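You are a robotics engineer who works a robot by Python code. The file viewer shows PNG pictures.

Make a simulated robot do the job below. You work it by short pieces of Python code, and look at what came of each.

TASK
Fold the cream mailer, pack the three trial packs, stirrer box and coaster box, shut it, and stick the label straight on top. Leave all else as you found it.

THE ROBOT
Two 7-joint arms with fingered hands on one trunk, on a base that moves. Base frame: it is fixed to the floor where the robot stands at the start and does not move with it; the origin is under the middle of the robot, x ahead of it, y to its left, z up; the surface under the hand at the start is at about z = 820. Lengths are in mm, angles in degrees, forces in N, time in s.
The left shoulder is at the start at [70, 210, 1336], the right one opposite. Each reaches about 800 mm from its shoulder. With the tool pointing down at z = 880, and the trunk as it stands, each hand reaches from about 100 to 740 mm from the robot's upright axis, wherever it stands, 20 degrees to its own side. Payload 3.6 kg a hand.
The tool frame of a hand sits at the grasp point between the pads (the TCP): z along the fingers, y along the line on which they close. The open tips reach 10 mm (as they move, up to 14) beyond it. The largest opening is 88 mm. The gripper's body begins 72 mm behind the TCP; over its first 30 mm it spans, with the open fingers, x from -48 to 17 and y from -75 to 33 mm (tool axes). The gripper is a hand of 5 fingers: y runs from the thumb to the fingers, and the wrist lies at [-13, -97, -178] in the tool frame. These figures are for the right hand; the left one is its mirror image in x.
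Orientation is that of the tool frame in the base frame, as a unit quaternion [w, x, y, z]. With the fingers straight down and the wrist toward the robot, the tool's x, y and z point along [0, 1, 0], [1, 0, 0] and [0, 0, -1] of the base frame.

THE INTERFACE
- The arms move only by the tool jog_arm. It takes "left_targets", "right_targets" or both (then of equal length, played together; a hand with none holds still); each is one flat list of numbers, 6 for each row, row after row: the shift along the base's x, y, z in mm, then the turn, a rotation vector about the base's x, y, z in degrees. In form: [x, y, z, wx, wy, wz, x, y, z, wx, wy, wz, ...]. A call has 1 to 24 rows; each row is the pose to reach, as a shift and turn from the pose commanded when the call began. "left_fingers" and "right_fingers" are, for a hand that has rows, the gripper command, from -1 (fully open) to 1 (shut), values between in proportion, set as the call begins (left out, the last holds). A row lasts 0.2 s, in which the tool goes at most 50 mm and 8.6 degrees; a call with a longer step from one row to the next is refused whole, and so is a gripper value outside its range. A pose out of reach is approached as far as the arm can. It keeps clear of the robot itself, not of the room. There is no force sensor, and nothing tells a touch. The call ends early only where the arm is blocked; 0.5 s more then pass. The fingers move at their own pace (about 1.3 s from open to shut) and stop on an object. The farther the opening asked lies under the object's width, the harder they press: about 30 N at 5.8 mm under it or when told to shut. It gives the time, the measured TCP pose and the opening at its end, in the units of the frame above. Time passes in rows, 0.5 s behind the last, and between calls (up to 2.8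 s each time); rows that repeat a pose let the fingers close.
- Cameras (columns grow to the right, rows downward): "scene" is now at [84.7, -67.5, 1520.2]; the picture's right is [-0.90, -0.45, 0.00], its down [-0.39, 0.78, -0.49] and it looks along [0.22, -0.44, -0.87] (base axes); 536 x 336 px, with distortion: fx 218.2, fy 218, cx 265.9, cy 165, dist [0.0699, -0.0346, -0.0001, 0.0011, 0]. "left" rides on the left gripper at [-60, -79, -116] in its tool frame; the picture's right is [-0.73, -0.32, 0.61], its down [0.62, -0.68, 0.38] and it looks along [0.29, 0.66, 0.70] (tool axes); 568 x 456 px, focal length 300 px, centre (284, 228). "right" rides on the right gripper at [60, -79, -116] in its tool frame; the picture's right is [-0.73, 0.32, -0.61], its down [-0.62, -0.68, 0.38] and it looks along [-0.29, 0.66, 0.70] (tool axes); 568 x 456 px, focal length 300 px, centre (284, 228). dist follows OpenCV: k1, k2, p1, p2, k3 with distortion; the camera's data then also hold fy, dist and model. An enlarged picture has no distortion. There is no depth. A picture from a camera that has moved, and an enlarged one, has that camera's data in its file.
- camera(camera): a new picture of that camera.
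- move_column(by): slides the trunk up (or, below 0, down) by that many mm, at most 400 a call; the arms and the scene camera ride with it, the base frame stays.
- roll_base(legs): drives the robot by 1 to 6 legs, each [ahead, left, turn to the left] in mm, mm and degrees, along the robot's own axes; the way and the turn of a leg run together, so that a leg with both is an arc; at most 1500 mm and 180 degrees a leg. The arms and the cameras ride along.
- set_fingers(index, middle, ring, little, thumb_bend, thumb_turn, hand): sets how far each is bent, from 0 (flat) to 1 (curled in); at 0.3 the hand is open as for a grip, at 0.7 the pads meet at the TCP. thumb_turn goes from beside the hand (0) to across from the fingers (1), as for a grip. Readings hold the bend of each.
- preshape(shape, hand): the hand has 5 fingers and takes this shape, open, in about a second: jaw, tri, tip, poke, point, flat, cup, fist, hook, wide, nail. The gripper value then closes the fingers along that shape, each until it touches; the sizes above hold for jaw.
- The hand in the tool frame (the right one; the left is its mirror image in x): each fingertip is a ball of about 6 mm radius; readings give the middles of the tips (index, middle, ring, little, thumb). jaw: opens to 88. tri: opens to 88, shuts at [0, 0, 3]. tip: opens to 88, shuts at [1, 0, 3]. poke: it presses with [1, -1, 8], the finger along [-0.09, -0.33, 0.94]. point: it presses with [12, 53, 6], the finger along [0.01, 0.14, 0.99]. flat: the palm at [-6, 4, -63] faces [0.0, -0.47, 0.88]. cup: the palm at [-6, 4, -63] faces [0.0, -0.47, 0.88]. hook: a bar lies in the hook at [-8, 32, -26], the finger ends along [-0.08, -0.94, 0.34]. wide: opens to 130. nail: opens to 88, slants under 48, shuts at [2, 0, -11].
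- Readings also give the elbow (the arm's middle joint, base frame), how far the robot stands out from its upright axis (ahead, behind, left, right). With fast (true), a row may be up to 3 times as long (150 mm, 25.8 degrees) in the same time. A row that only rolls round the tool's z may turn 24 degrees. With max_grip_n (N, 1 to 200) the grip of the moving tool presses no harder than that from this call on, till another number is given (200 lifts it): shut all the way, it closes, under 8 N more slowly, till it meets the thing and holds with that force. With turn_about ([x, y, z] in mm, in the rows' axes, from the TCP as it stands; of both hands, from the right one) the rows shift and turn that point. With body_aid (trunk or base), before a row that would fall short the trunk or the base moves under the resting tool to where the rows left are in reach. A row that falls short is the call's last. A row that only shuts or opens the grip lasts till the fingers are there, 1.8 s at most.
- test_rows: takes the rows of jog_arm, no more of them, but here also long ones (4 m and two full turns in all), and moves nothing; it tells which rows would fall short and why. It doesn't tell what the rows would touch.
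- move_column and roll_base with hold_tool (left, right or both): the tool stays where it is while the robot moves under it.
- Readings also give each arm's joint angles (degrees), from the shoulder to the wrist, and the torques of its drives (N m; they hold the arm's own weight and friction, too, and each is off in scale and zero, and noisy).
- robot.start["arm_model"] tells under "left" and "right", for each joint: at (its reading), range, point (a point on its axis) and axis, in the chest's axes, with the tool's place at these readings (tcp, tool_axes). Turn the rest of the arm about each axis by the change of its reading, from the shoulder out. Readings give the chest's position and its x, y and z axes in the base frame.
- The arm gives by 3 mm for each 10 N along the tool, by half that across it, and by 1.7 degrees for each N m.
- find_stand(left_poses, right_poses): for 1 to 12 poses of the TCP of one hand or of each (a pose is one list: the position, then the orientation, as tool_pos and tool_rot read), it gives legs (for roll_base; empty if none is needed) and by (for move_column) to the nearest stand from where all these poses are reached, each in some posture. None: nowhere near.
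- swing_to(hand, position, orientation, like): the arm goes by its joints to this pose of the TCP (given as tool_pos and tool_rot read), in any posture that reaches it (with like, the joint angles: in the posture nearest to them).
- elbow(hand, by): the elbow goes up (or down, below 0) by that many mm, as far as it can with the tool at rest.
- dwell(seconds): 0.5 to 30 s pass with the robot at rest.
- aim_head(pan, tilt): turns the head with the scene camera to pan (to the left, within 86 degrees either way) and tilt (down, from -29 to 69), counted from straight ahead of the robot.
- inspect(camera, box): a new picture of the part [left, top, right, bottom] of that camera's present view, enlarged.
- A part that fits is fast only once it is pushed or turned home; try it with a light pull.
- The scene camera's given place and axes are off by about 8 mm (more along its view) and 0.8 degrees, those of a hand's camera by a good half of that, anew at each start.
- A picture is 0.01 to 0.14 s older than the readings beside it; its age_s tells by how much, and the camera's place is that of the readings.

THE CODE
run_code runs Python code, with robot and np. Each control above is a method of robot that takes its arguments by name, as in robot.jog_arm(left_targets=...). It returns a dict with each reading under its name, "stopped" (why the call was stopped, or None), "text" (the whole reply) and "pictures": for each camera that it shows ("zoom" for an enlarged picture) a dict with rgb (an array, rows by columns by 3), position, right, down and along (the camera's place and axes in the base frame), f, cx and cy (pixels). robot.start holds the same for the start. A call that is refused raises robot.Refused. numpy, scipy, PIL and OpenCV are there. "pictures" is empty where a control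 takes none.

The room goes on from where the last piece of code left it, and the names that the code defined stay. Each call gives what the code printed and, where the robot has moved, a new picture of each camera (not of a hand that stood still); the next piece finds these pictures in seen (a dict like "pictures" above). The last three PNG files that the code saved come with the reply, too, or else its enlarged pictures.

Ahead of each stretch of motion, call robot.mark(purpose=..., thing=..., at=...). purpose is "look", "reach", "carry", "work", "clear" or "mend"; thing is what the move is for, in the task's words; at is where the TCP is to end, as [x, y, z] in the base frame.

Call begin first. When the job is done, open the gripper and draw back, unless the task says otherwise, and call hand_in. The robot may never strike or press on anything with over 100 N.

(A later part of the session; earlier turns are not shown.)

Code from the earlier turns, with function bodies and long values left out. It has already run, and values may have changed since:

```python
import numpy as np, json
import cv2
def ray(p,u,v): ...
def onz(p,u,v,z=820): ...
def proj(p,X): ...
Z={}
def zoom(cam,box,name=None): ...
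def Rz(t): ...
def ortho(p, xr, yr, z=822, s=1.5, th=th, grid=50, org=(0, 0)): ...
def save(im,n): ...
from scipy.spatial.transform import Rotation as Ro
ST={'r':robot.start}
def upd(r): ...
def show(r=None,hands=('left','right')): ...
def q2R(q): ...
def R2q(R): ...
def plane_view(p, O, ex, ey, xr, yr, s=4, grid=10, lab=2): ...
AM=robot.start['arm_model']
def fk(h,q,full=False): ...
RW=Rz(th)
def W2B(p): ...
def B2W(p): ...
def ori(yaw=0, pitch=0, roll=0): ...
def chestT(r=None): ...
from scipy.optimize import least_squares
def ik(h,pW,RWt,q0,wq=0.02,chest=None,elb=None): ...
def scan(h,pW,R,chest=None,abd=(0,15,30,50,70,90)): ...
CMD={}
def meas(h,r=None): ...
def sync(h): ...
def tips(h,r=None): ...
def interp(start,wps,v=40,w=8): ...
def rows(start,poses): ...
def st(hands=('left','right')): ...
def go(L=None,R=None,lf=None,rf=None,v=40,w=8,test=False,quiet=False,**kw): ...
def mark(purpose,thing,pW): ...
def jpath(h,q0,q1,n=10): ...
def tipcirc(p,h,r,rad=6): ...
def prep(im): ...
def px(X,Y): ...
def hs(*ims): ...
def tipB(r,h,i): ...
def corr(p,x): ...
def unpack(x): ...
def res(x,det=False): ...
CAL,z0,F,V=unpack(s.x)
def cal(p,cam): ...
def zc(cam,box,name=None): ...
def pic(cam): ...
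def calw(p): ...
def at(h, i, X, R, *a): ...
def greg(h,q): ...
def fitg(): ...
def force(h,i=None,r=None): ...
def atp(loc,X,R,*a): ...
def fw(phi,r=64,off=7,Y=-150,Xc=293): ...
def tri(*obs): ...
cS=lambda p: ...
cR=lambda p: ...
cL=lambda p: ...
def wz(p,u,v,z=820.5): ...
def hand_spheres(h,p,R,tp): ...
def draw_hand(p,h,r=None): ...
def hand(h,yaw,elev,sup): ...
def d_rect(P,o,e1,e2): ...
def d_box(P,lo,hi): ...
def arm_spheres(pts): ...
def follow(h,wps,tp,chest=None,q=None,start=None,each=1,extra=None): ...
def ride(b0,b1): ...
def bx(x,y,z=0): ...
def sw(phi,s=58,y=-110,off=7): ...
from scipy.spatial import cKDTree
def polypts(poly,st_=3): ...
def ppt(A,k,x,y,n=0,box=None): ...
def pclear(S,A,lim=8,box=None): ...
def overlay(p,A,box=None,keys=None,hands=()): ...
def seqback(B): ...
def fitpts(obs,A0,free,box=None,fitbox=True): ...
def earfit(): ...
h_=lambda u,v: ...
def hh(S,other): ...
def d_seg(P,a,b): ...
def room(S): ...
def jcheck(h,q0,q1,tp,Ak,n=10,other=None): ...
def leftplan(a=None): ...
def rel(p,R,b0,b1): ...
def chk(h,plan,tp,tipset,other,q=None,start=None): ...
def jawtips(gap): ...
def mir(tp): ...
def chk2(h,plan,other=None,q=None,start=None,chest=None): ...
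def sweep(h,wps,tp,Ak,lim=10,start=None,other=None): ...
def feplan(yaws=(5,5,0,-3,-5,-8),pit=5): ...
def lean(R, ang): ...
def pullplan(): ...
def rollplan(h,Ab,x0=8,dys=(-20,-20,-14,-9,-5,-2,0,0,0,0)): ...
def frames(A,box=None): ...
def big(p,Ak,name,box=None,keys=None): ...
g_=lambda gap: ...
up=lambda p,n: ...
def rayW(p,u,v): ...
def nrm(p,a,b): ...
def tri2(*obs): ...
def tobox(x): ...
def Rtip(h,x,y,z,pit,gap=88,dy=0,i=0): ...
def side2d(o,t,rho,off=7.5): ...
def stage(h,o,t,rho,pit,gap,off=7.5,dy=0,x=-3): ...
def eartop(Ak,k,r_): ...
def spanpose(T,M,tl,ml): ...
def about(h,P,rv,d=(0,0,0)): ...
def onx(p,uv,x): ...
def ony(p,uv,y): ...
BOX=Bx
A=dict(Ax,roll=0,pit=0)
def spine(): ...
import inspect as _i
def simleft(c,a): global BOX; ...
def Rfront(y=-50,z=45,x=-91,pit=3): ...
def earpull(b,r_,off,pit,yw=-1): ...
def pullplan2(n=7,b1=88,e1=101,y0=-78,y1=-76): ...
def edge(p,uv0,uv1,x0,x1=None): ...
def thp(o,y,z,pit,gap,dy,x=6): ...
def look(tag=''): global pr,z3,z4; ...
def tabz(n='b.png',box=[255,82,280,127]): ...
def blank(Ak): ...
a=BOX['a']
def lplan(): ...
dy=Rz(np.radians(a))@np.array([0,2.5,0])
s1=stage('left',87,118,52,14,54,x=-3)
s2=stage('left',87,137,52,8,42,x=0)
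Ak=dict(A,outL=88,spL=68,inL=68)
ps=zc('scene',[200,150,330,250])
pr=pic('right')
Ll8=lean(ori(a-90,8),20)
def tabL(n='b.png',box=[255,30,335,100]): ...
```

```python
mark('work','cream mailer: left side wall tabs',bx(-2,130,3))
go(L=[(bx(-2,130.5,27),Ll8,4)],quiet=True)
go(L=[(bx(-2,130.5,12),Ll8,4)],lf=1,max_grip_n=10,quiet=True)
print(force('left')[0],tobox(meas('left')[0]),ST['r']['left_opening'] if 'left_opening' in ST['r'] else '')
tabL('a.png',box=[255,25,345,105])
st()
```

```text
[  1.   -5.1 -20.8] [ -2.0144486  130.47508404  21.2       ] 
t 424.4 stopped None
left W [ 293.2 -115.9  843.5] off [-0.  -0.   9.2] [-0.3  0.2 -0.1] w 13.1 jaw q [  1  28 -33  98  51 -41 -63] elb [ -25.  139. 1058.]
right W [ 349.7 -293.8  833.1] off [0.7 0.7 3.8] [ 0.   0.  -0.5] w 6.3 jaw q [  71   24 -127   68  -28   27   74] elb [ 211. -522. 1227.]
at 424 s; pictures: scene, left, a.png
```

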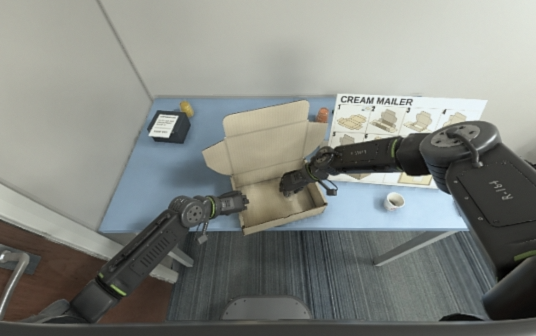

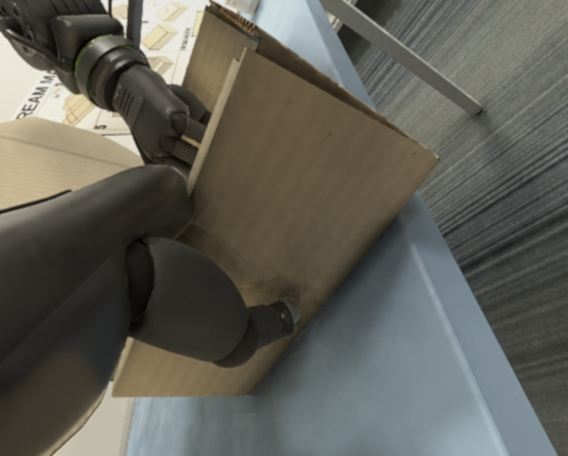

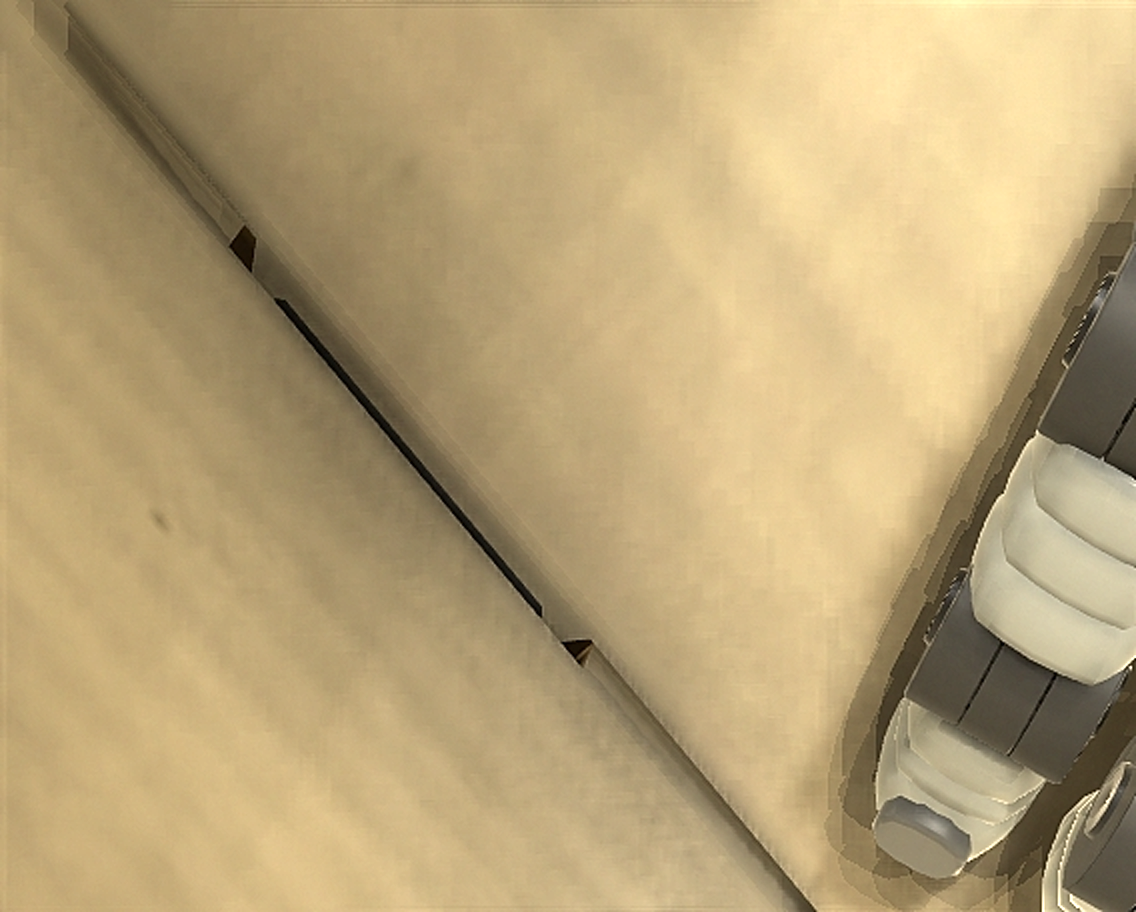

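```python
go(L=[(bx(-2,130.5,11),Ll8,3)],lf=g_(20),max_grip_n=200,quiet=True)
go(L=[(bx(-2,130.5,3),Ll8,2.5),(bx(-2,130.5,3),Ll8)],quiet=True)
print(force('left')[0],tobox(meas('left')[0]),[tobox(t).round(1) for t in tips('left')[[0,4]]])
tabL('a.png',box=[255,25,345,105])
```

```text
[  4.   -2.5 -40. ] [ -4.24053214 126.79479165  18.4       ] [array([ -8.6, 113.7,  15.6]), array([ -0.3, 138.4,  16.2])]
at 427 s; pictures: scene, left, a.png
```

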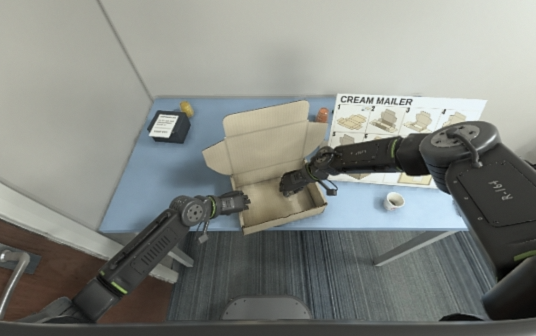

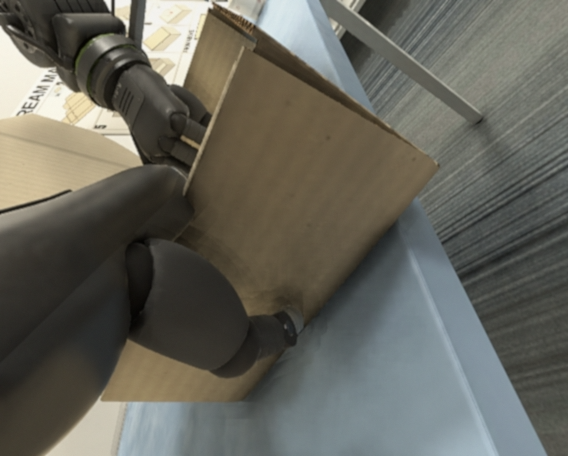

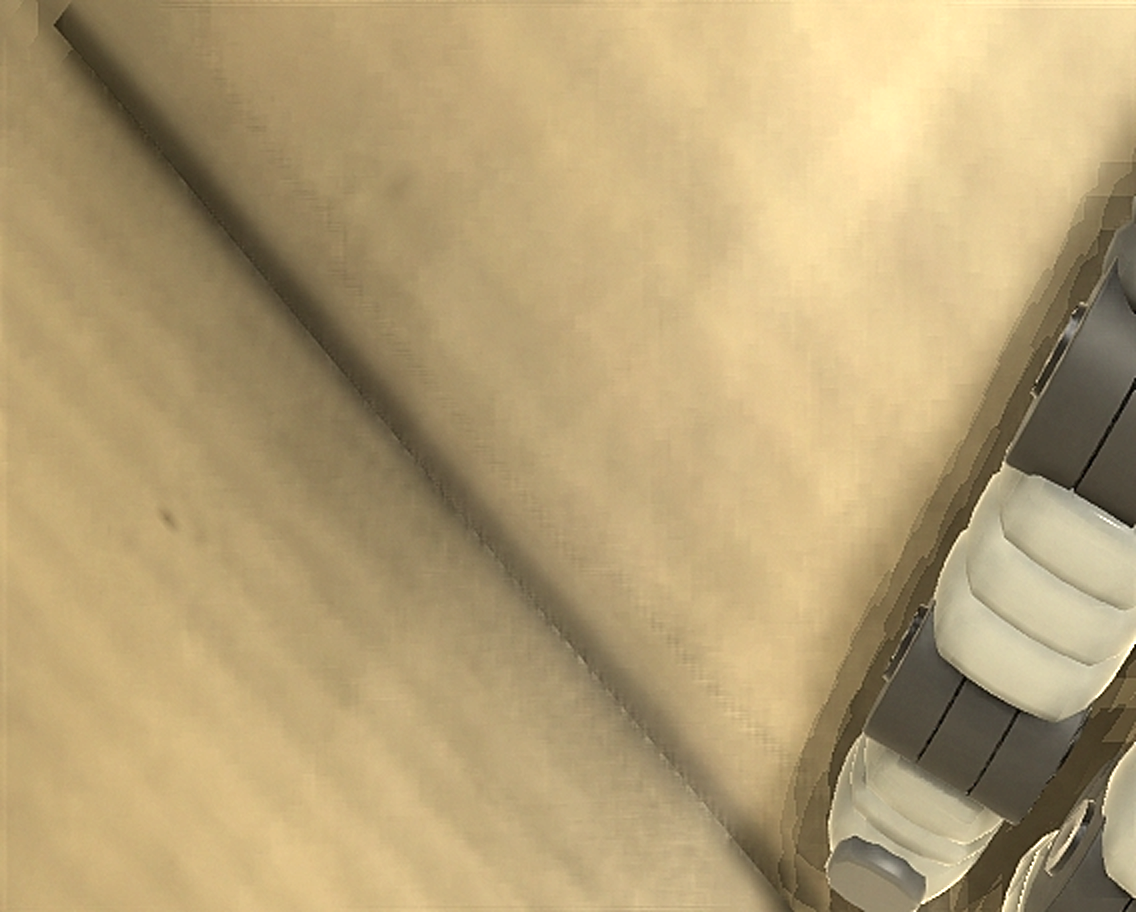

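```python
mark('clear','cream mailer: left side wall',bx(-2,130,36))
go(L=[(bx(-2,130,24),Ll8,8),(bx(-2,130,36),lean(ori(a-90,4),20),12)],lf=g_(40))
print(force('left')[0],[tobox(t).round(1) for t in tips('left')[[0,4]]])
tabL('a.png',box=[250,15,385,165])
A.update(outL=89.5,spL=90,inL=90,feL=90,beL=90)
sh=zc('scene',[320,88,495,200],'sheet3');up(sh,'b.png')
up(Z['above'],'c.png')
```

```text
t 428.3 stopped None
left W [ 293.5 -117.   858.7] off [ 0.2 -0.7  0.4] [-0.2 -0.1 -0.1] w 39.0 jaw q [  1  27 -32 103  41 -47 -55] elb [ -28.  130. 1058.]
right W [ 349.6 -291.9  834.4] off [0.5 2.7 5.1] [ 0.1  0.3 -0.3] w 4.0 jaw q [  72   24 -127   68  -28   27   74] elb [ 212. -523. 1228.]
[-0.9 -2.4  0.4] [array([ -5.9, 104.3,  33. ]), array([ -0.4, 155.1,  31.3])]
at 428 s; pictures: scene, left, a.png, b.png, c.png
```

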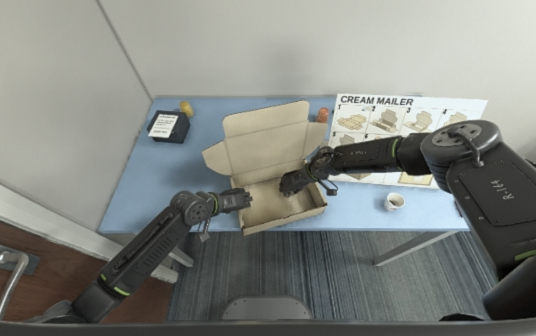

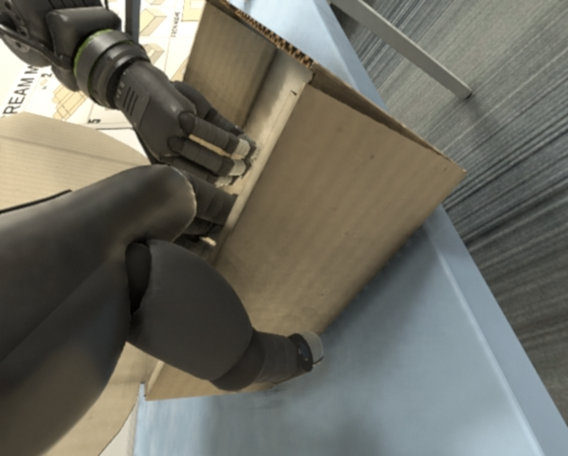

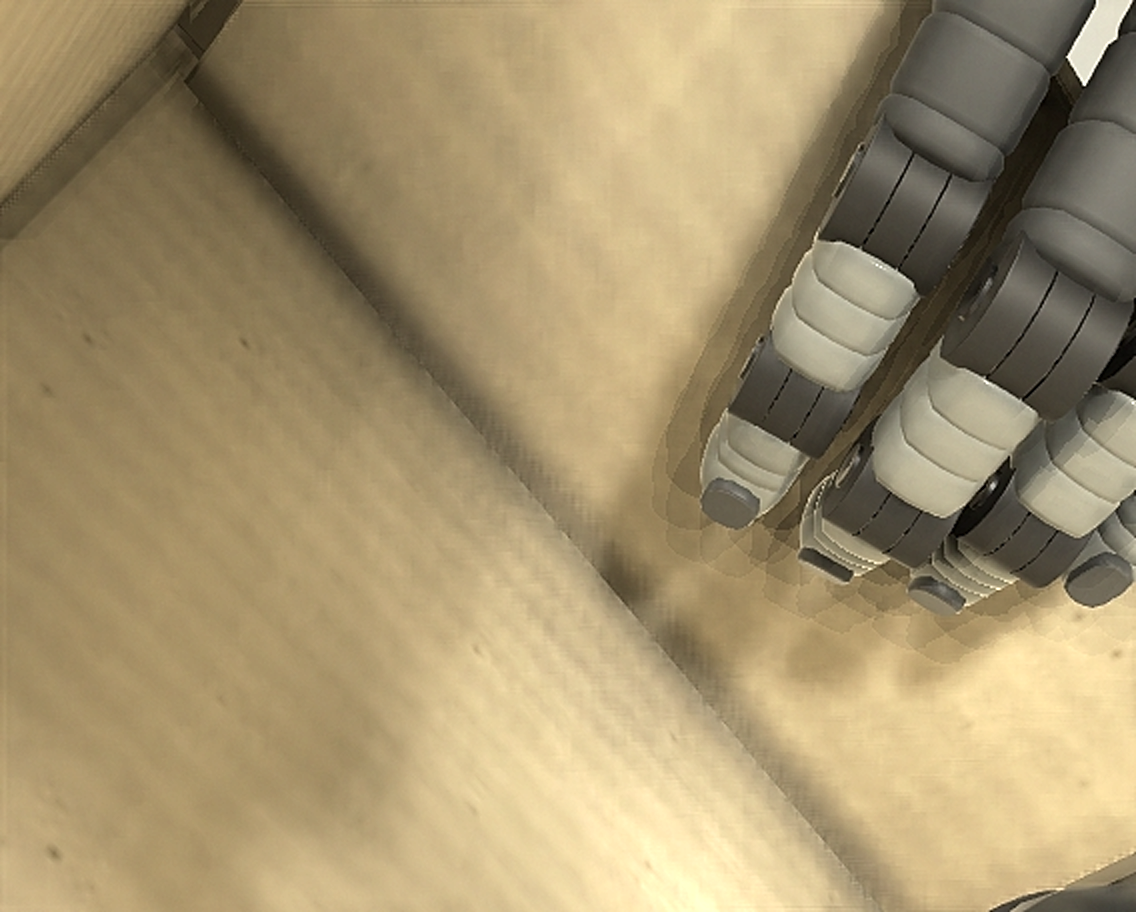

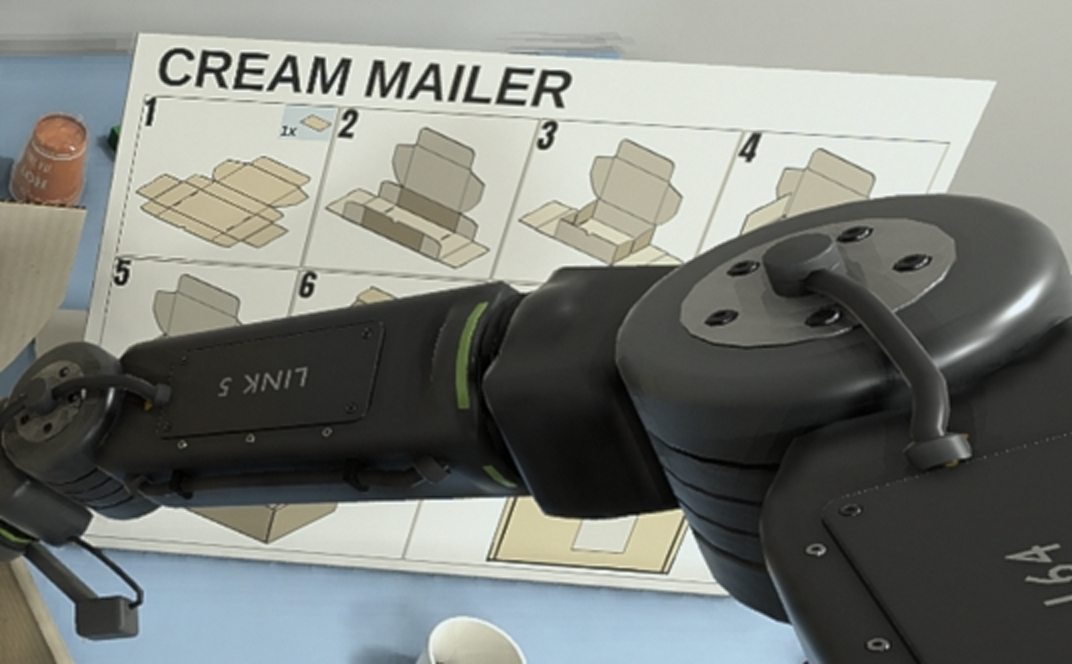

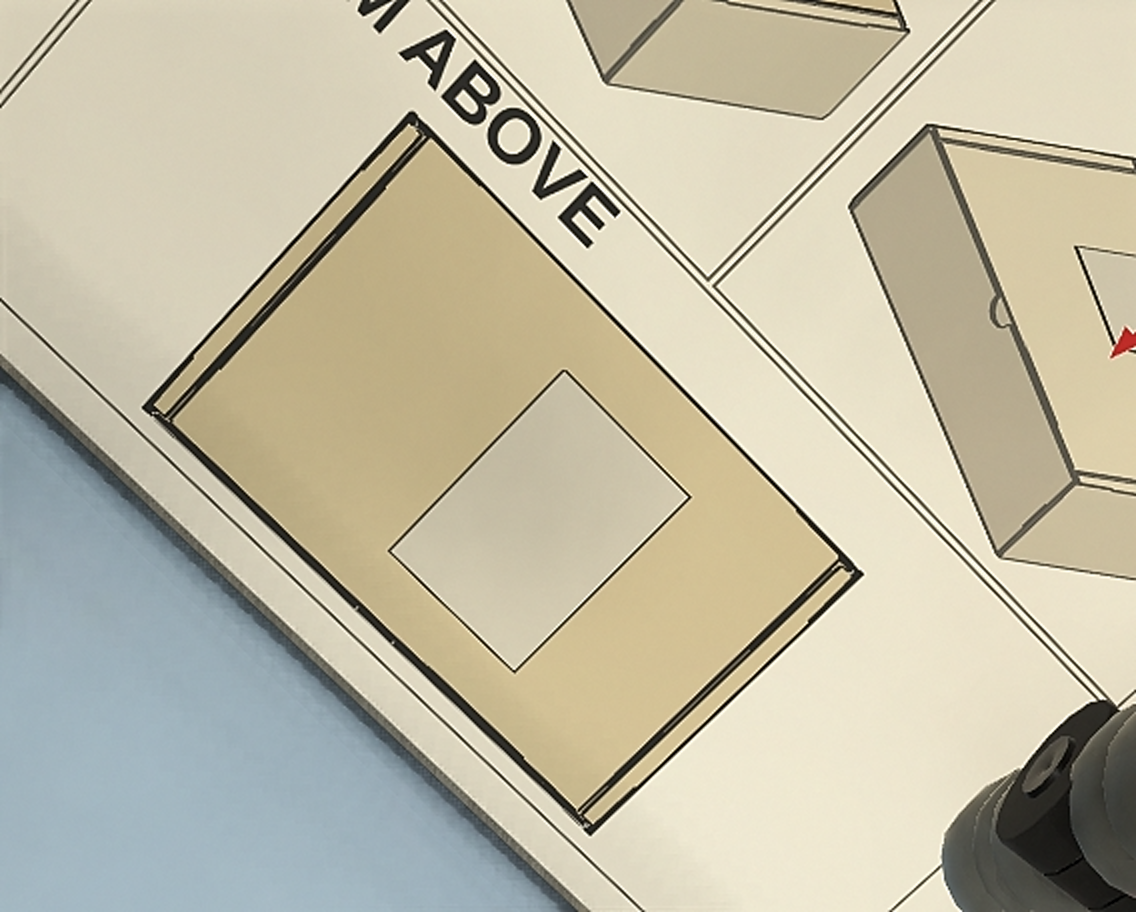

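```python
r=ST['r'];print({k:v for k,v in r.items() if k not in('pictures','text') and not k.startswith(('left_','right_'))})
print(r['text'])
for h in('left','right'):
    c,C=chestT();P,Q,pts,_=fk(h,r[h+'_joint angles'],True);pw=np.array([B2W(c+C@x) for x in pts]);print(h,pw.round(),np.linalg.norm(pw[3]-pw[1]),np.linalg.norm(pw[5]-pw[3]))
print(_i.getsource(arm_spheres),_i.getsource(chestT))
print([k for k in Z])
p=pic('scene');print([wz(p,u,v,0) for u,v in ((487,197),(376,264),(191,265),(535,230),(510,175),(225,318),(307,318),(265,297))])
```

```text
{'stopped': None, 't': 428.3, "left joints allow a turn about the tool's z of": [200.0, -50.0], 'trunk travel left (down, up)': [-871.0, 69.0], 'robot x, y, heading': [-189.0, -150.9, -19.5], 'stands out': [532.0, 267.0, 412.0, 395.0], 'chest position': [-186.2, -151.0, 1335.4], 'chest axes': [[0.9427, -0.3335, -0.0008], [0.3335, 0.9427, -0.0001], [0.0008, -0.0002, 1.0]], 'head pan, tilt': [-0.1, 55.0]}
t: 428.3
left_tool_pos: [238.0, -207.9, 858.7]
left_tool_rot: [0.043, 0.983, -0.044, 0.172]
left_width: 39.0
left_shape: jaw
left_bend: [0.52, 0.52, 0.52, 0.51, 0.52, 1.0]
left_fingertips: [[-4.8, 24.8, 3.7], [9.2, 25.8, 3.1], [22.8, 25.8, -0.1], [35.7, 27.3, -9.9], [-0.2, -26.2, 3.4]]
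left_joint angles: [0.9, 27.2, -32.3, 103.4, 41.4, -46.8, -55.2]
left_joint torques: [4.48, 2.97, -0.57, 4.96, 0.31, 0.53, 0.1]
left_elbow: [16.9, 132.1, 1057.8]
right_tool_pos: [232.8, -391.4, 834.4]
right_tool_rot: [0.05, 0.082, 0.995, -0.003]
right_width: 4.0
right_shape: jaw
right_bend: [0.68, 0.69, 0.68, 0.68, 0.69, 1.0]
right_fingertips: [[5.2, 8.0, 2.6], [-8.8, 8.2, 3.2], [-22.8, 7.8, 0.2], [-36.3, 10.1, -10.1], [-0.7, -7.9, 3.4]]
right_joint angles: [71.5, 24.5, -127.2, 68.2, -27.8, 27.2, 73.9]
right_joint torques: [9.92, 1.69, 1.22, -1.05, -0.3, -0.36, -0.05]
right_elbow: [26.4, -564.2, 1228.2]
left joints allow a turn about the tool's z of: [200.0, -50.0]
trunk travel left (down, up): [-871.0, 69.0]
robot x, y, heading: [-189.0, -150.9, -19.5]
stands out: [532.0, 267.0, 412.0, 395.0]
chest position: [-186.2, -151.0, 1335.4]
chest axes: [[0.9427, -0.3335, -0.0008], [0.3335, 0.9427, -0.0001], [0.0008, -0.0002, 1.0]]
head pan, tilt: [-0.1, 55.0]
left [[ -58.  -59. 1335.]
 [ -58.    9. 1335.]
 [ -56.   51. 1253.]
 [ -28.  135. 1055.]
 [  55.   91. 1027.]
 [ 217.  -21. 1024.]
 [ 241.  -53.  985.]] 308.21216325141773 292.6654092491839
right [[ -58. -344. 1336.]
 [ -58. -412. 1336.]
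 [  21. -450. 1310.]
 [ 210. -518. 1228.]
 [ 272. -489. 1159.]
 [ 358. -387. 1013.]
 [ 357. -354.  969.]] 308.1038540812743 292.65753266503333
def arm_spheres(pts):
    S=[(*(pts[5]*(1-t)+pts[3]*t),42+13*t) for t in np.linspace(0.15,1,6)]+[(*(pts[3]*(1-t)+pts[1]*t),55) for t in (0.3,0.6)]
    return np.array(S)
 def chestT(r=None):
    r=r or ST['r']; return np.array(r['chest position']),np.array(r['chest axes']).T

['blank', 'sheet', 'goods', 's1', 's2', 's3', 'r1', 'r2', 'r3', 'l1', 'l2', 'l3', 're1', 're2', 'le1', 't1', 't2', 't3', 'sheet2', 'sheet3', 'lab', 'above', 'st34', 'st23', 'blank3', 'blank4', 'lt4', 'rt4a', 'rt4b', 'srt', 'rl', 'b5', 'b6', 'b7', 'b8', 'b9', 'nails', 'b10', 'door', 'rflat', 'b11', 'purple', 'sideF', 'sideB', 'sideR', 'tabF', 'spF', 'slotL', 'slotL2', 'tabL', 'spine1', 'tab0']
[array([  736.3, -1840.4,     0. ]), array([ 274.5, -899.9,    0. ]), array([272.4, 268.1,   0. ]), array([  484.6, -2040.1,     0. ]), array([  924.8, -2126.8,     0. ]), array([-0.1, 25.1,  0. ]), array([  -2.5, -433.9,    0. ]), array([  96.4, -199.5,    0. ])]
at 428 s; pictures: none, as the robot has not moved
```

```python
def trow(h,wps):
    return robot.test_rows(**{h+'_targets':rows(CMD[h],wps)})
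Rq=ori(-120,45)
wp=[(bx(-2,130,130),CMD['left'][1]),(np.array([120.,-80,900]),ori(-90,35))]+[(np.array([x,-205.,800]),Rq) for x in range(100,-240,-20)]
r=trow('left',wp);print(r['text'])
print([k for k in r])
```

```text
left hand would fall short: row 17, 18, 19 (row 17: the arm would meet the robot's body; short by 21.0 mm and 0.0 degrees; no clear posture reaches the last pose from here; it does with the base -71.0 mm ahead and 71.0 to the left; with body_aid the robot looks for a place from which the rows are in reach)
left fingertips at the last pose, as now bent (base frame): [[-295.0, -131.0, 815.0], [-286.0, -141.0, 816.0], [-275.0, -151.0, 818.0], [-263.0, -157.0, 827.0], [-264.0, -111.0, 779.0]]
['stopped', 'text', 'left hand would fall short', 'left fingertips at the last pose, as now bent (base frame)', 'pictures']
at 428 s; pictures: scene
```

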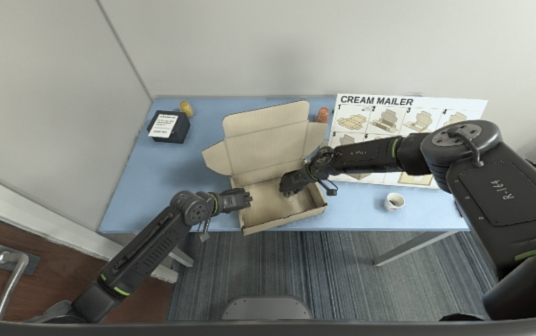

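```python
import re
for z_ in (600,700,900,1000,1060,1120,1180):
    xs=list(range(100,-240,-20))
    wp=[(bx(-2,130,130),CMD['left'][1]),(np.array([140.,-120,z_]),ori(-95,50))]+[(np.array([x,-215.,z_]),ori(-105,55)) for x in xs]
    r=trow('left',wp);t=r.get('left hand would fall short','none')
    m=re.search(r'row (\d+): ([^;]*); short by ([\d.]+)',str(t))
    if m:
        k=int(m.group(1));X=wp[k-1][0][0]+float(m.group(3));S=hand_spheres('left',np.array([X,-215.,z_]),ori(-105,55),mir(jawtips(40)))
        print(z_,'row',k,m.group(2),'tcp X',X,'hand min X',(S[:,0]-S[:,3]).min().round(),'top',(S[:,2]+S[:,3]).max().round())
    else: print(z_,t)
```

```text
600 row 2 the arm is stretched tcp X 251.0 hand min X 210.0 top 670.0
700 row 2 joint 6 at its end (1 is at the shoulder) tcp X 175.0 hand min X 134.0 top 770.0
900 row 17 the arm would meet the robot's body tcp X -170.0 hand min X -211.0 top 970.0
1000 row 17 the arm would meet the robot's body tcp X -171.0 hand min X -212.0 top 1070.0
1060 row 17 the arm would meet the robot's body tcp X -171.0 hand min X -212.0 top 1130.0
1120 row 7 joint 4 at its end (1 is at the shoulder) tcp X 24.0 hand min X -17.0 top 1190.0
1180 row 5 joint 4 at its end (1 is at the shoulder) tcp X 80.0 hand min X 39.0 top 1250.0
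at 428 s; pictures: scene
```

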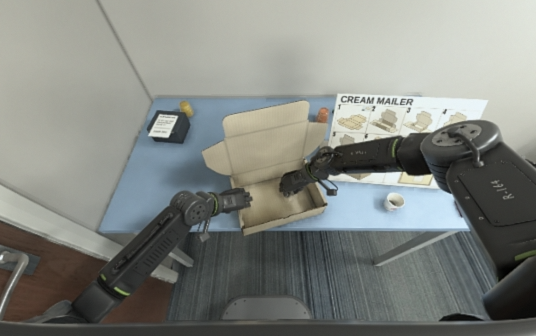

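```python
for k,n in (('goods','a.png'),('purple','b.png')):
    print(k,B2W(Z[k]['position']).round(),Z[k]['f']);up(Z[k],n)
z=zc('scene',[140,92,205,150],'disp2');up(z,'c.png')
```

```text
goods [ 129.   13. 1527.] 1332.0
purple [ 445.  204. 1010.] 1138.0
at 428 s; pictures: a.png, b.png, c.png
```

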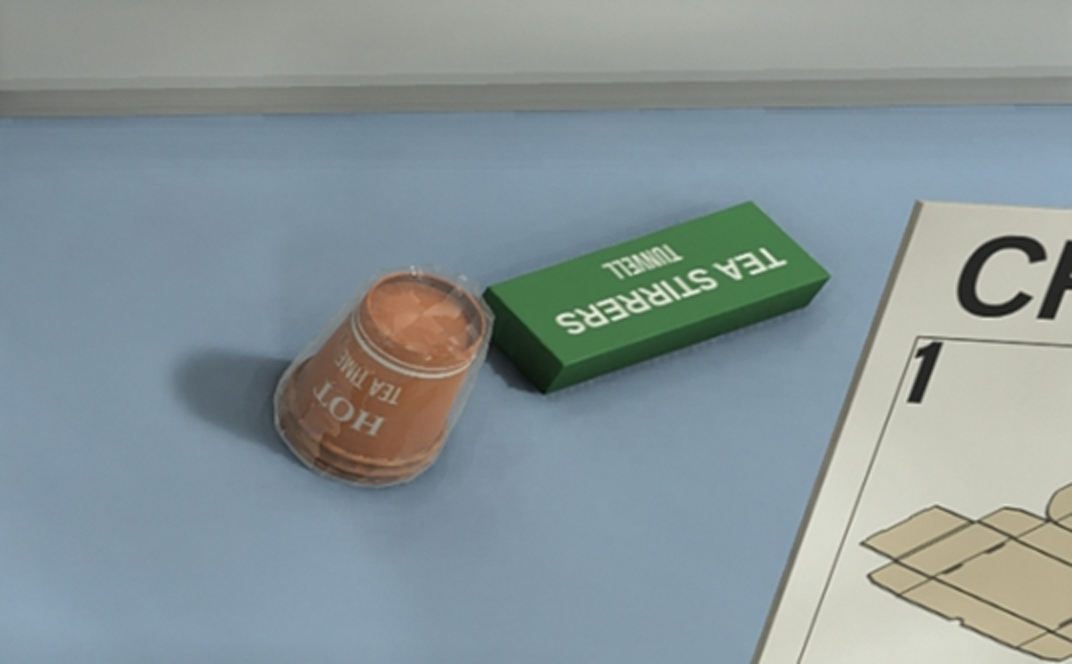

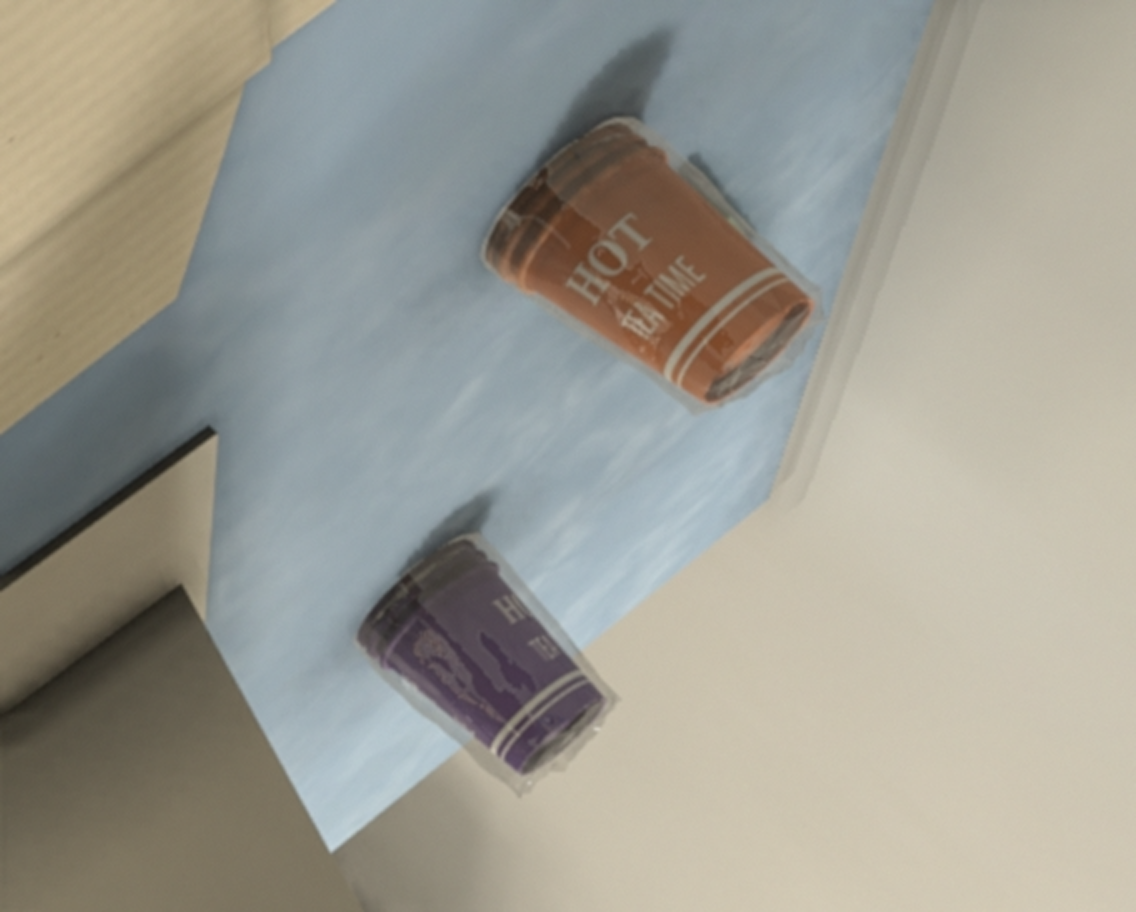

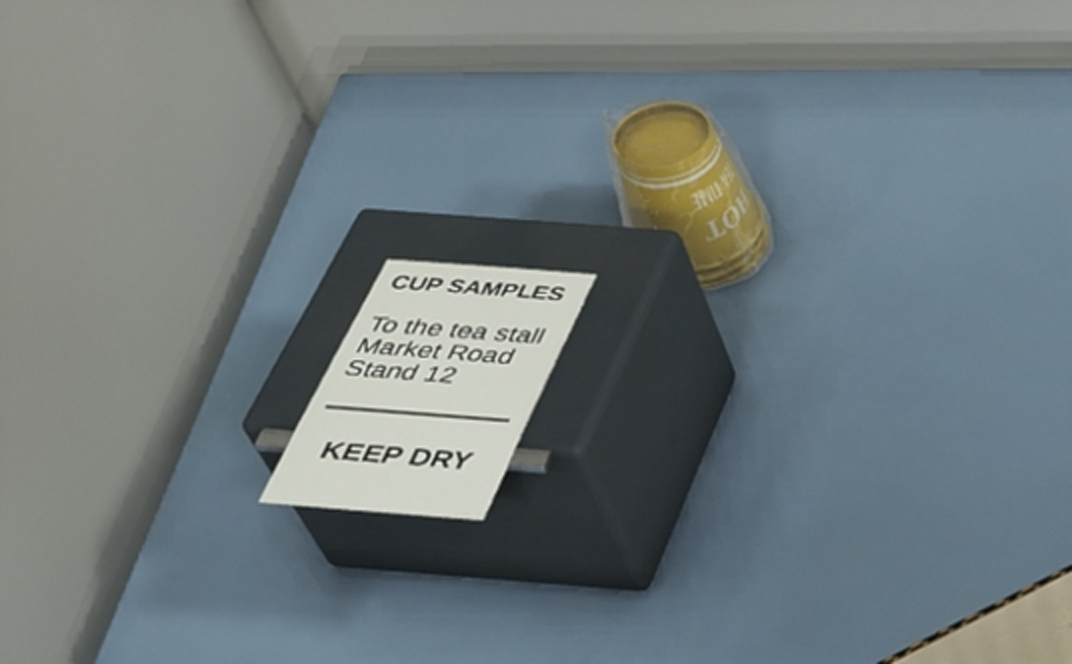

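```python
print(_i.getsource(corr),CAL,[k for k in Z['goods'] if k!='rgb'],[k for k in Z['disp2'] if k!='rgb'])
zo=zc('scene',[308,100,338,130],'orange2');up(zo,'a.png')
zg=cal(Z['goods'],'scene')
for nm,p in(('raw',Z['goods']),('cal',zg)):
    print(nm,'stirrer top',[wz(p,*h_(u,v),840) for u,v in((488,288),(751,201),(830,277),(561,366))],'bottom',wz(p,*h_(544,393)),wz(p,*h_(809,304)))
    print('  orange top',tri2((p,h_(424,312)),(zo,(268,120))))
```

```text
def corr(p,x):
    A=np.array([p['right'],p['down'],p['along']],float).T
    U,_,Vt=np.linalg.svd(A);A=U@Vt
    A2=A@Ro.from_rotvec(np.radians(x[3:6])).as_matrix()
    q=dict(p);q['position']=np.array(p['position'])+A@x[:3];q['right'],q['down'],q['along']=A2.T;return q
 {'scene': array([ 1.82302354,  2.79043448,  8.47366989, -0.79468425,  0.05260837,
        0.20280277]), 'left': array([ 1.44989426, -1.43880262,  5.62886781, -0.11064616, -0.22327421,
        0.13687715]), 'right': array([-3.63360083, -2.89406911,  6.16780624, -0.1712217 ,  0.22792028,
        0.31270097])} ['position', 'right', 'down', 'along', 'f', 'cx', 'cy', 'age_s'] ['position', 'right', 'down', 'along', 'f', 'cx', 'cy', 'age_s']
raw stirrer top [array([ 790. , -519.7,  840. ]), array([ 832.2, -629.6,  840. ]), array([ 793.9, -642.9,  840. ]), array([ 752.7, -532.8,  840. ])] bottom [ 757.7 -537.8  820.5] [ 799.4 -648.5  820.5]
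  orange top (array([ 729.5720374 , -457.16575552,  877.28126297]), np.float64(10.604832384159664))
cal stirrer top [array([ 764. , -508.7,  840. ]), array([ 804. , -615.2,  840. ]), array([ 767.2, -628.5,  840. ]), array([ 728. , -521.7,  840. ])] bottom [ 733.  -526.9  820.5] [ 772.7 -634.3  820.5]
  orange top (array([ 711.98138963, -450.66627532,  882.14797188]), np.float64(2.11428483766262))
at 428 s; pictures: a.png
```

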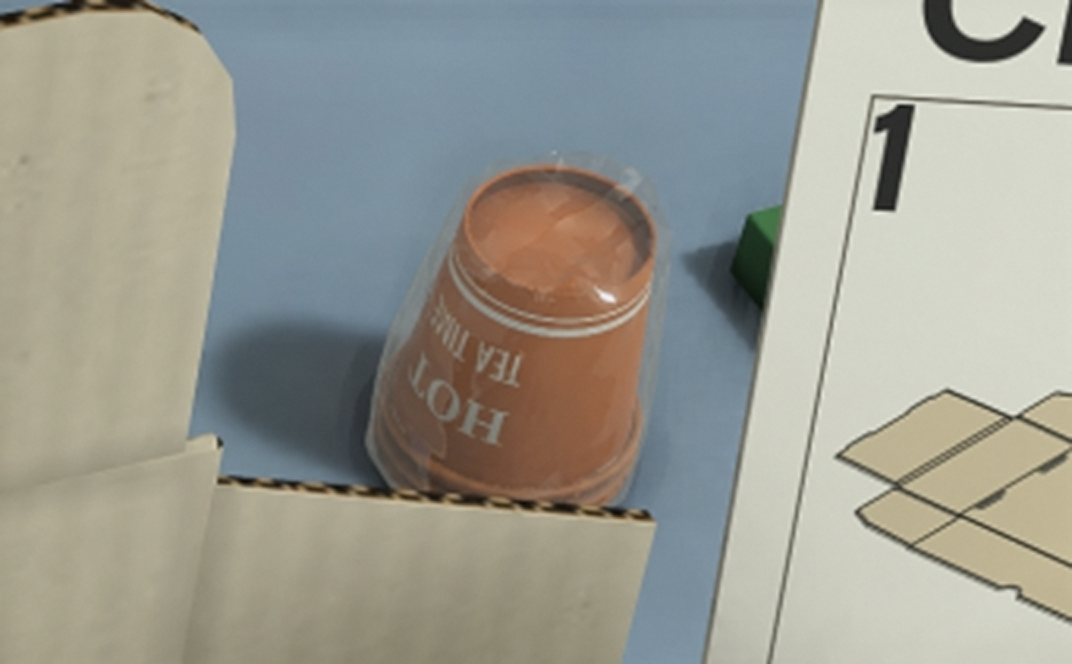

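```python
def conefit(obs,x0,fix=None):
    # obs: (pic,'top'|'bot',[(u,v) in 2x px])
    def f(x):
        cx,cy,r0,r1,h=x;e=[]
        for p,w_,uvs in obs:
            t=np.linspace(0,2*np.pi,240);rr,zz=(r1,820.5+h) if w_=='top' else (r0,822.)
            P=np.c_[cx+rr*np.cos(t),cy+rr*np.sin(t),np.full_like(t,zz)];U=proj(p,P@RW.T);sc=np.linalg.norm(W2B(np.array([cx,cy,zz]))-p['position'])/p['f']
            for u,v in uvs:
                d=np.linalg.norm(U-[u/2,v/2],axis=1);e.append(d.min()*sc)
        return np.r_[e,(x[2:]-np.array(x0[2:]))*(3 if fix else .02)]
    s=least_squares(f,x0,diff_step=1e-3);print(s.x.round(1),'res',np.abs(s.fun).max().round(1));return s.x
zp=Z['purple']
org=conefit([(zg,'top',[(366,303),(410,272),(482,318),(436,352),(385,336),(455,283)]),(zg,'bot',[(279,412),(305,460),(370,484),(425,466)]),(zo,'top',[(466,218),(550,166),(655,236),(570,289),(490,262),(620,184)]),(zo,'bot',[(372,440),(395,485),(625,490)]),
  (zp,'top',[(706,400),(812,299),(745,345),(775,365)]),(zp,'bot',[(487,255),(530,185),(620,121)])],[712,-452,29,20,65])
pur=conefit([(zp,'top',[(524,772),(607,700),(560,730)]),(zp,'bot',[(360,637),(400,575),(468,537)])],[667,-713,*org[2:]],True)
zy=Z['disp2'];yel=conefit([(zy,'top',[(614,143),(665,101),(711,128),(662,175),(625,166)]),(zy,'bot',[(770,235),(752,272),(712,286)])],[765,140,*org[2:]],True)
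print('disp top',[wz(zy,*h_(u,v),912) for u,v in((360,210),(680,232),(590,447),(245,425))],'bottom',[wz(zy,*h_(u,v)) for u,v in((735,377),(649,589),(330,565))])
print('label',[wz(zy,*h_(u,v),915) for u,v in((386,260),(597,274),(484,520),(259,502))])
```

```text
[ 713.9 -455.2   24.4   18.3   60.5] res 5.1
[ 667.6 -703.9   24.6   18.4   60.2] res 0.8
[758.5 142.1  24.1  18.5  60.1] res 3.1
disp top [array([683. , 222.7, 912. ]), array([671. , 108.5, 912. ]), array([570.4, 117.9, 912. ]), array([581. , 232.9, 912. ])] bottom [array([691.4, 119.3, 820.5]), array([586.8, 130.7, 820.5]), array([598.9, 248.2, 820.5])]
label [array([654.7, 205. , 915. ]), array([647.3, 131.2, 915. ]), array([536.7, 143. , 915. ]), array([544.8, 216.4, 915. ])]
at 428 s; pictures: none, as the robot has not moved
```

```python
ITEMS={'orange':(714,-455),'purple':(668,-704),'yellow':(758,142)}
def room(S):
    P=S[:,:3];r=S[:,3]
    D={'table':d_box(P,(232,-960,790),(880,305,820.5)),'sheet':np.minimum(d_rect(P,(408,-411,828),(-41,-414,0),(153,-15,256)),d_rect(P,(408,-411,826),(-41,-414,0),(191,-20,0)))-3,
       'cup':d_box(P,(272,-665,820),(348,-585,885)),'wall':np.maximum(322-P[:,1],0),'bwall':np.maximum(882-P[:,0],0),'disp':np.minimum(d_box(P,(585,117,820),(703,250,900)),d_box(P,(550,135,893),(600,225,905))),
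       'handle':np.minimum(d_seg(P,(100,355,1020),(100,295,1020)),d_seg(P,(100,295,1020),(-25,295,1020)))-12}
    return {k:round(float((d-r).min())) for k,d in D.items()}
def chest_at(X,Y,dz=0):
    c,C=chestT();w_=B2W(c);return W2B(np.array([X,Y,w_[2]+dz])),C
def sim(h,wps,tp,chest=None,q=None,start=None,item=None,Ak=None,lim=35,skip=(),verbose=True):
    q=np.array(ST['r'][h+'_joint angles']) if q is None else np.array(q,float);cur=start or CMD[h];Ak=Ak or A;PA=cKDTree(blank(Ak))
    c,C=chest or chestT();cw=B2W(c)
    for k,wp in enumerate(wps):
        m={};em=0;qs=[]
        for p,R in interp(cur,[wp[:2]],25,8):
            q,e,pts=ik(h,p,R,q,wq=0.03,chest=chest);em=max(em,e);qs.append(q)
            G={'h':hand_spheres(h,p,R,tp),'a':arm_spheres(pts)}
            if item is not None: G['i']=np.c_[p+item[:,:3]@R.T,item[:,3]]
            for g,S in G.items():
                d=room(S);d['box']=round(float((PA.query(S[:,:3])[0]-S[:,3]-1.5).min()))
                for n,xy in ITEMS.items(): d[n]=round(float((d_seg(S[:,:3],(*xy,845),(*xy,862))-26-S[:,3]).min()))
                d['torso']=round(float((d_box(S[:,:3],(cw[0]-100,cw[1]-130,cw[2]-150),(cw[0]+106,cw[1]+130,cw[2]+100))-S[:,3]).min())) if g!='a' else 99
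                for n,v in d.items():
                    if n not in skip: m[g+':'+n]=min(m.get(g+':'+n,999),v)
        cur=wp[:2]
        if verbose: print(k,p.round(),q.round().astype(int),'e%.0f'%em,'elb',pts[3].round(),{a_:b for a_,b in m.items() if b<lim})
    return q
PACK=np.array([(-2,0,z,r) for z,r in((-2,21),(10,23),(22,24))]+[(-2+18*np.cos(t),18*np.sin(t),36,9) for t in np.arange(0,6.28,.785)],float)
STIR=np.array([(x,y,0,11) for x in np.linspace(-47,47,6) for y in(-10,10)],float)
BOX0=dict(BOX);A.update(lid=-3,back=86.5,front=87)
def setbox(c,a_): BOX['c']=np.array(c,float);BOX['a']=a_
setbox((400,-105),3);ch=chest_at(195,-335)
def Rpath(xy,yw,pit,z,dst,zt=0):
    P=np.array([*xy,z],float)
    return [(P,ori(yw,pit)),(P+[0,0,60],ori(yw,pit)),(np.array([670.,-420,1040]),ori(50,8)),(np.array([560.,-345,1075]),ori(68,22)),(np.array([450.,-315,1050]),ori(85,25)),(bx(dst[0]-10,dst[1]-30,135+zt),ori(90+BOX['a'],10)),(bx(*dst,125+zt),ori(90+BOX['a'],pit)),(bx(*dst,z-820.5+1.5),ori(90+BOX['a'],pit))]
for nm,xy,yw,pit,z,dst,it in(('stir',(766,-568.5),20.6,-10,833,(8,-66),STIR),('purple',ITEMS['purple'],50,0,864,(33,0),PACK),('orange',ITEMS['orange'],45,0,864,(-32,64),PACK)):
    w=Rpath(xy,yw,pit,z,dst,-30 if nm=='stir' else 0)
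    q0,e,pts=ik('right',*w[0],[80,35,-100,60,0,-20,0],chest=ch,wq=.05);print(nm,q0.round(),pts[3].round())
    sim('right',w,jawtips(42),ch,q0,w[0],it,skip=(nm,'table'))
BOX.update(BOX0)
```

```text
stir [ 53.  35. -85.  59.  65. -34.  12.] [ 477. -695. 1177.]
0 [ 766. -568.  833.] [ 53  35 -85  59  65 -34  11] e0 elb [ 477. -695. 1177.] {'a:sheet': -8}
1 [ 766. -568.  893.] [ 58  42 -85  72  63 -41  18] e0 elb [ 473. -725. 1206.] {'a:sheet': 4}
2 [ 670. -420. 1040.] [ 61  52 -82 116  54 -41  21] e0 elb [ 449. -767. 1240.] {'h:sheet': 25, 'a:sheet': 32}
3 [ 560. -345. 1075.] [ 54  54 -81 134  44 -32  20] e0 elb [ 429. -775. 1222.] {'h:sheet': 8}
4 [ 450. -315. 1050.] [ 50  52 -91 140  40 -26   9] e0 elb [ 421. -768. 1200.] {'h:box': 28, 'i:box': 21}
5 [ 403. -201.  927.] [ 41  19 -98 116  30 -44  10] e0 elb [ 455. -616. 1108.] {'h:box': 10, 'a:sheet': 28, 'i:box': 14}
6 [ 411. -170.  917.] [ 46   1 -99 103  40 -65  13] e0 elb [ 481. -522. 1120.] {'h:box': 13, 'a:sheet': 19, 'i:box': 24}
7 [ 411. -170.  836.] [  40    0 -103   90   36  -54    8] e0 elb [ 456. -517. 1098.] {'h:box': -2, 'a:sheet': 23, 'i:box': -1}
purple [ 27.  58. -52.  71. 106. -41. -67.] [ 360. -792. 1184.]
0 [ 668. -704.  864.] [ 27  58 -52  71 106 -41 -68] e0 elb [ 360. -792. 1184.] {'a:sheet': -40}
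1 [ 668. -704.  924.] [ 29  66 -52  82 104 -43 -58] e0 elb [ 349. -814. 1219.] {'h:sheet': 23, 'a:sheet': -27}
2 [ 670. -420. 1040.] [ 41  47 -56 116  53 -54   9] e0 elb [ 423. -750. 1176.] {'h:sheet': -3, 'a:sheet': 13}
3 [ 560. -345. 1075.] [ 33  49 -58 134  52 -43   4] e0 elb [ 395. -759. 1162.] {'h:sheet': 8}
4 [ 450. -315. 1050.] [ 28  50 -69 140  52 -37 -10] e0 elb [ 374. -761. 1150.] {'h:box': 28, 'i:box': 4}
5 [ 425. -134.  957.] [ 30   6 -82 107  36 -57  -5] e0 elb [ 420. -548. 1072.] {'h:box': 28}
6 [ 433. -103.  947.] [ 34  -5 -83  96  36 -66  -3] e0 elb [ 434. -489. 1086.] {'h:box': 22, 'a:box': 34, 'i:box': 30}
7 [ 433. -103.  867.] [ 29  -5 -86  83  35 -53  -9] e0 elb [ 413. -488. 1073.] {'h:box': 14, 'a:box': 26, 'i:box': -3}
orange [  63.   37. -106.   82.   55.  -20.   21.] [ 491. -707. 1211.]
0 [ 714. -455.  864.] [  63   37 -106   82   55  -20   21] e0 elb [ 491. -706. 1211.] {'a:sheet': 1}
1 [ 714. -455.  924.] [  69   42 -104   92   57  -27   22] e0 elb [ 489. -729. 1243.] {'a:sheet': 13}
2 [ 670. -420. 1040.] [ 75  52 -98 116  52 -34  29] e0 elb [ 465. -767. 1280.] {'h:sheet': 7}
3 [ 560. -345. 1075.] [ 66  54 -95 134  37 -27  32] e0 elb [ 446. -775. 1254.] {'h:sheet': 8}
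4 [ 450. -315. 1050.] [  60   52 -103  140   30  -22   23] e0 elb [ 444. -766. 1226.] {'h:box': 28, 'i:box': 4}
5 [356. -73. 957.] [  46   -8 -104  101   26  -49   28] e0 elb [ 473. -475. 1122.] {'a:sheet': 15, 'i:box': 30}
6 [365. -43. 947.] [  48  -19 -104   88   37  -55   23] e0 elb [ 468. -418. 1143.] {'i:box': 31}
7 [365. -43. 867.] [  41  -19 -110   74   34  -44   19] e0 elb [ 441. -416. 1119.] {'h:box': 9, 'i:box': -3}
at 428 s; pictures: none, as the robot has not moved
```

```python
def ikz(h,p,R,q0,ez,chest=None):
    c,C=chest or chestT();pp=C.T@(W2B(p)-c);Rr=C.T@RW@R;rg=np.array(AM[h]['range'])+[3,-3]
    def f(q):
        P,Q,pts,_=fk(h,q,True);return np.r_[P-pp,np.degrees(Ro.from_matrix(Q@Rr.T).as_rotvec())*3,.03*((c+C@pts[3])[2]-ez),.002*(q-q0)]
    s=least_squares(f,np.clip(q0,rg[:,0]+.1,rg[:,1]-.1),bounds=(rg[:,0],rg[:,1]),max_nfev=80);P,Q,pts,_=fk(h,s.x,True)
    return s.x,np.linalg.norm(s.fun[:6]),np.array([B2W(c+C@x) for x in pts])
for X,Y,dz in((195,-335,0),(195,-335,60),(245,-335,0),(245,-335,60),(245,-430,60)):
    ch=chest_at(X,Y,dz);print('==',X,Y,dz)
    for nm,P,yw,pit in(('stir',(766,-568.5,833),20.6,-10),('stir',(766,-568.5,833),20.6,-22),('purple',(668,-704,864),20,-15),('purple',(668,-704,864),70,-10),('orange',(714,-455,864),30,-10)):
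        q=np.array([60,35,-90,60,60,-35,10.]);o=[]
        for ez in(1180,1220,1260,1300,1340):
            q,e,pts=ikz('right',np.array(P,float),ori(yw,pit),q,ez+dz,ch)
            o.append('%d:%d%s'%(pts[3][2],room(np.vstack([arm_spheres(pts),hand_spheres('right',np.array(P,float),ori(yw,pit),jawtips(60))]))['sheet'],'!' if e>2 else ''))
        print(nm,yw,pit,o,q.round().astype(int))
```

```text
== 195 -335 0
stir 20.6 -10 ['1180:-6', '1219:26', '1255:48', '1255:48', '1255:48'] [  78   25 -144   59  104   -8   18]
stir 20.6 -22 ['1179:12', '1219:42', '1241:58', '1241:58', '1241:58'] [  76   18 -144   45  133  -26   -8]
purple 20 -15 ['1180:-28', '1219:-13', '1259:3', '1299:21', '1300:21'] [  86   52 -144   80   94  -12   10]
purple 70 -10 ['1180:-19', '1219:2', '1259:24', '1279:33', '1279:33'] [  80   49 -139   65  161  -34 -102]
orange 30 -10 ['1179:-7', '1219:17', '1259:34', '1293:43', '1293:43'] [  86   20 -144   81   46  -17   77]
== 195 -335 60
stir 20.6 -10 ['1238:33', '1249:39', '1249:40', '1249:40', '1250:40'] [  65   17 -144   38  158  -10  -34]
stir 20.6 -22 ['1211:26!', '1211:26!', '1211:26!', '1211:26!', '1211:26!'] [ 53  10 -93  11  99 -38 -24]
purple 20 -15 ['1240:-7', '1279:10', '1314:28', '1314:28', '1314:28'] [  75   44 -144   67  133   -6  -25]
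purple 70 -10 ['1239:13', '1277:32', '1277:32', '1277:32', '1277:32'] [  64   44 -126   49  161  -38 -107]
orange 30 -10 ['1239:21', '1279:35', '1301:42', '1301:42', '1301:42'] [  76   15 -144   68   43  -12   78]
== 245 -335 0
stir 20.6 -10 ['1180:2', '1219:35', '1259:63', '1271:70', '1271:70'] [  81   31 -144   75   41  -12   78]
stir 20.6 -22 ['1180:20', '1219:55', '1259:86', '1268:92', '1268:92'] [  81   26 -144   66  102  -20   21]
purple 20 -15 ['1180:-27', '1219:-12', '1259:5', '1299:24', '1304:26'] [  87   60 -144   91   61  -13   37]
purple 70 -10 ['1180:-18', '1219:3', '1259:26', '1297:43', '1297:43'] [  85   56 -144   79  158  -26 -102]
orange 30 -10 ['1179:6', '1219:29', '1259:45', '1296:56', '1297:56'] [  87   24 -144   94   28  -25   92]
== 245 -335 60
stir 20.6 -10 ['1239:44', '1277:69', '1278:69', '1278:69', '1278:69'] [  70   25 -144   60   34   -5   87]
stir 20.6 -22 ['1239:62', '1270:88', '1270:88', '1270:88', '1270:88'] [  69   19 -144   49  122  -18    1]
purple 20 -15 ['1240:-5', '1279:12', '1319:32', '1324:34', '1324:34'] [  76   51 -144   79   41   -5   62]
purple 70 -10 ['1239:14', '1279:34', '1300:44', '1300:44', '1300:44'] [  68   52 -131   65  161  -28 -109]
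orange 30 -10 ['1239:32', '1279:47', '1307:55', '1307:55', '1307:55'] [  77   20 -144   81   21  -21   98]
== 245 -430 60
stir 20.6 -10 ['1239:58', '1273:76', '1273:76', '1274:76', '1274:76'] [  71   14 -144   61   38  -14   90]
stir 20.6 -22 ['1239:73', '1266:93', '1266:93', '1266:93', '1266:93'] [  69    9 -144   49  107  -20   25]
purple 20 -15 ['1240:5', '1279:23', '1319:39', '1321:39', '1321:39'] [  77   42 -144   88   21  -18   90]
purple 70 -10 ['1239:19', '1279:42', '1312:58', '1312:58', '1312:58'] [  75   43 -140   78  161  -14  -98]
orange 30 -10 ['1239:42', '1279:54', '1299:57', '1299:57', '1299:57'] [  76    5 -144   75   32  -25   97]
at 428 s; pictures: none, as the robot has not moved
```

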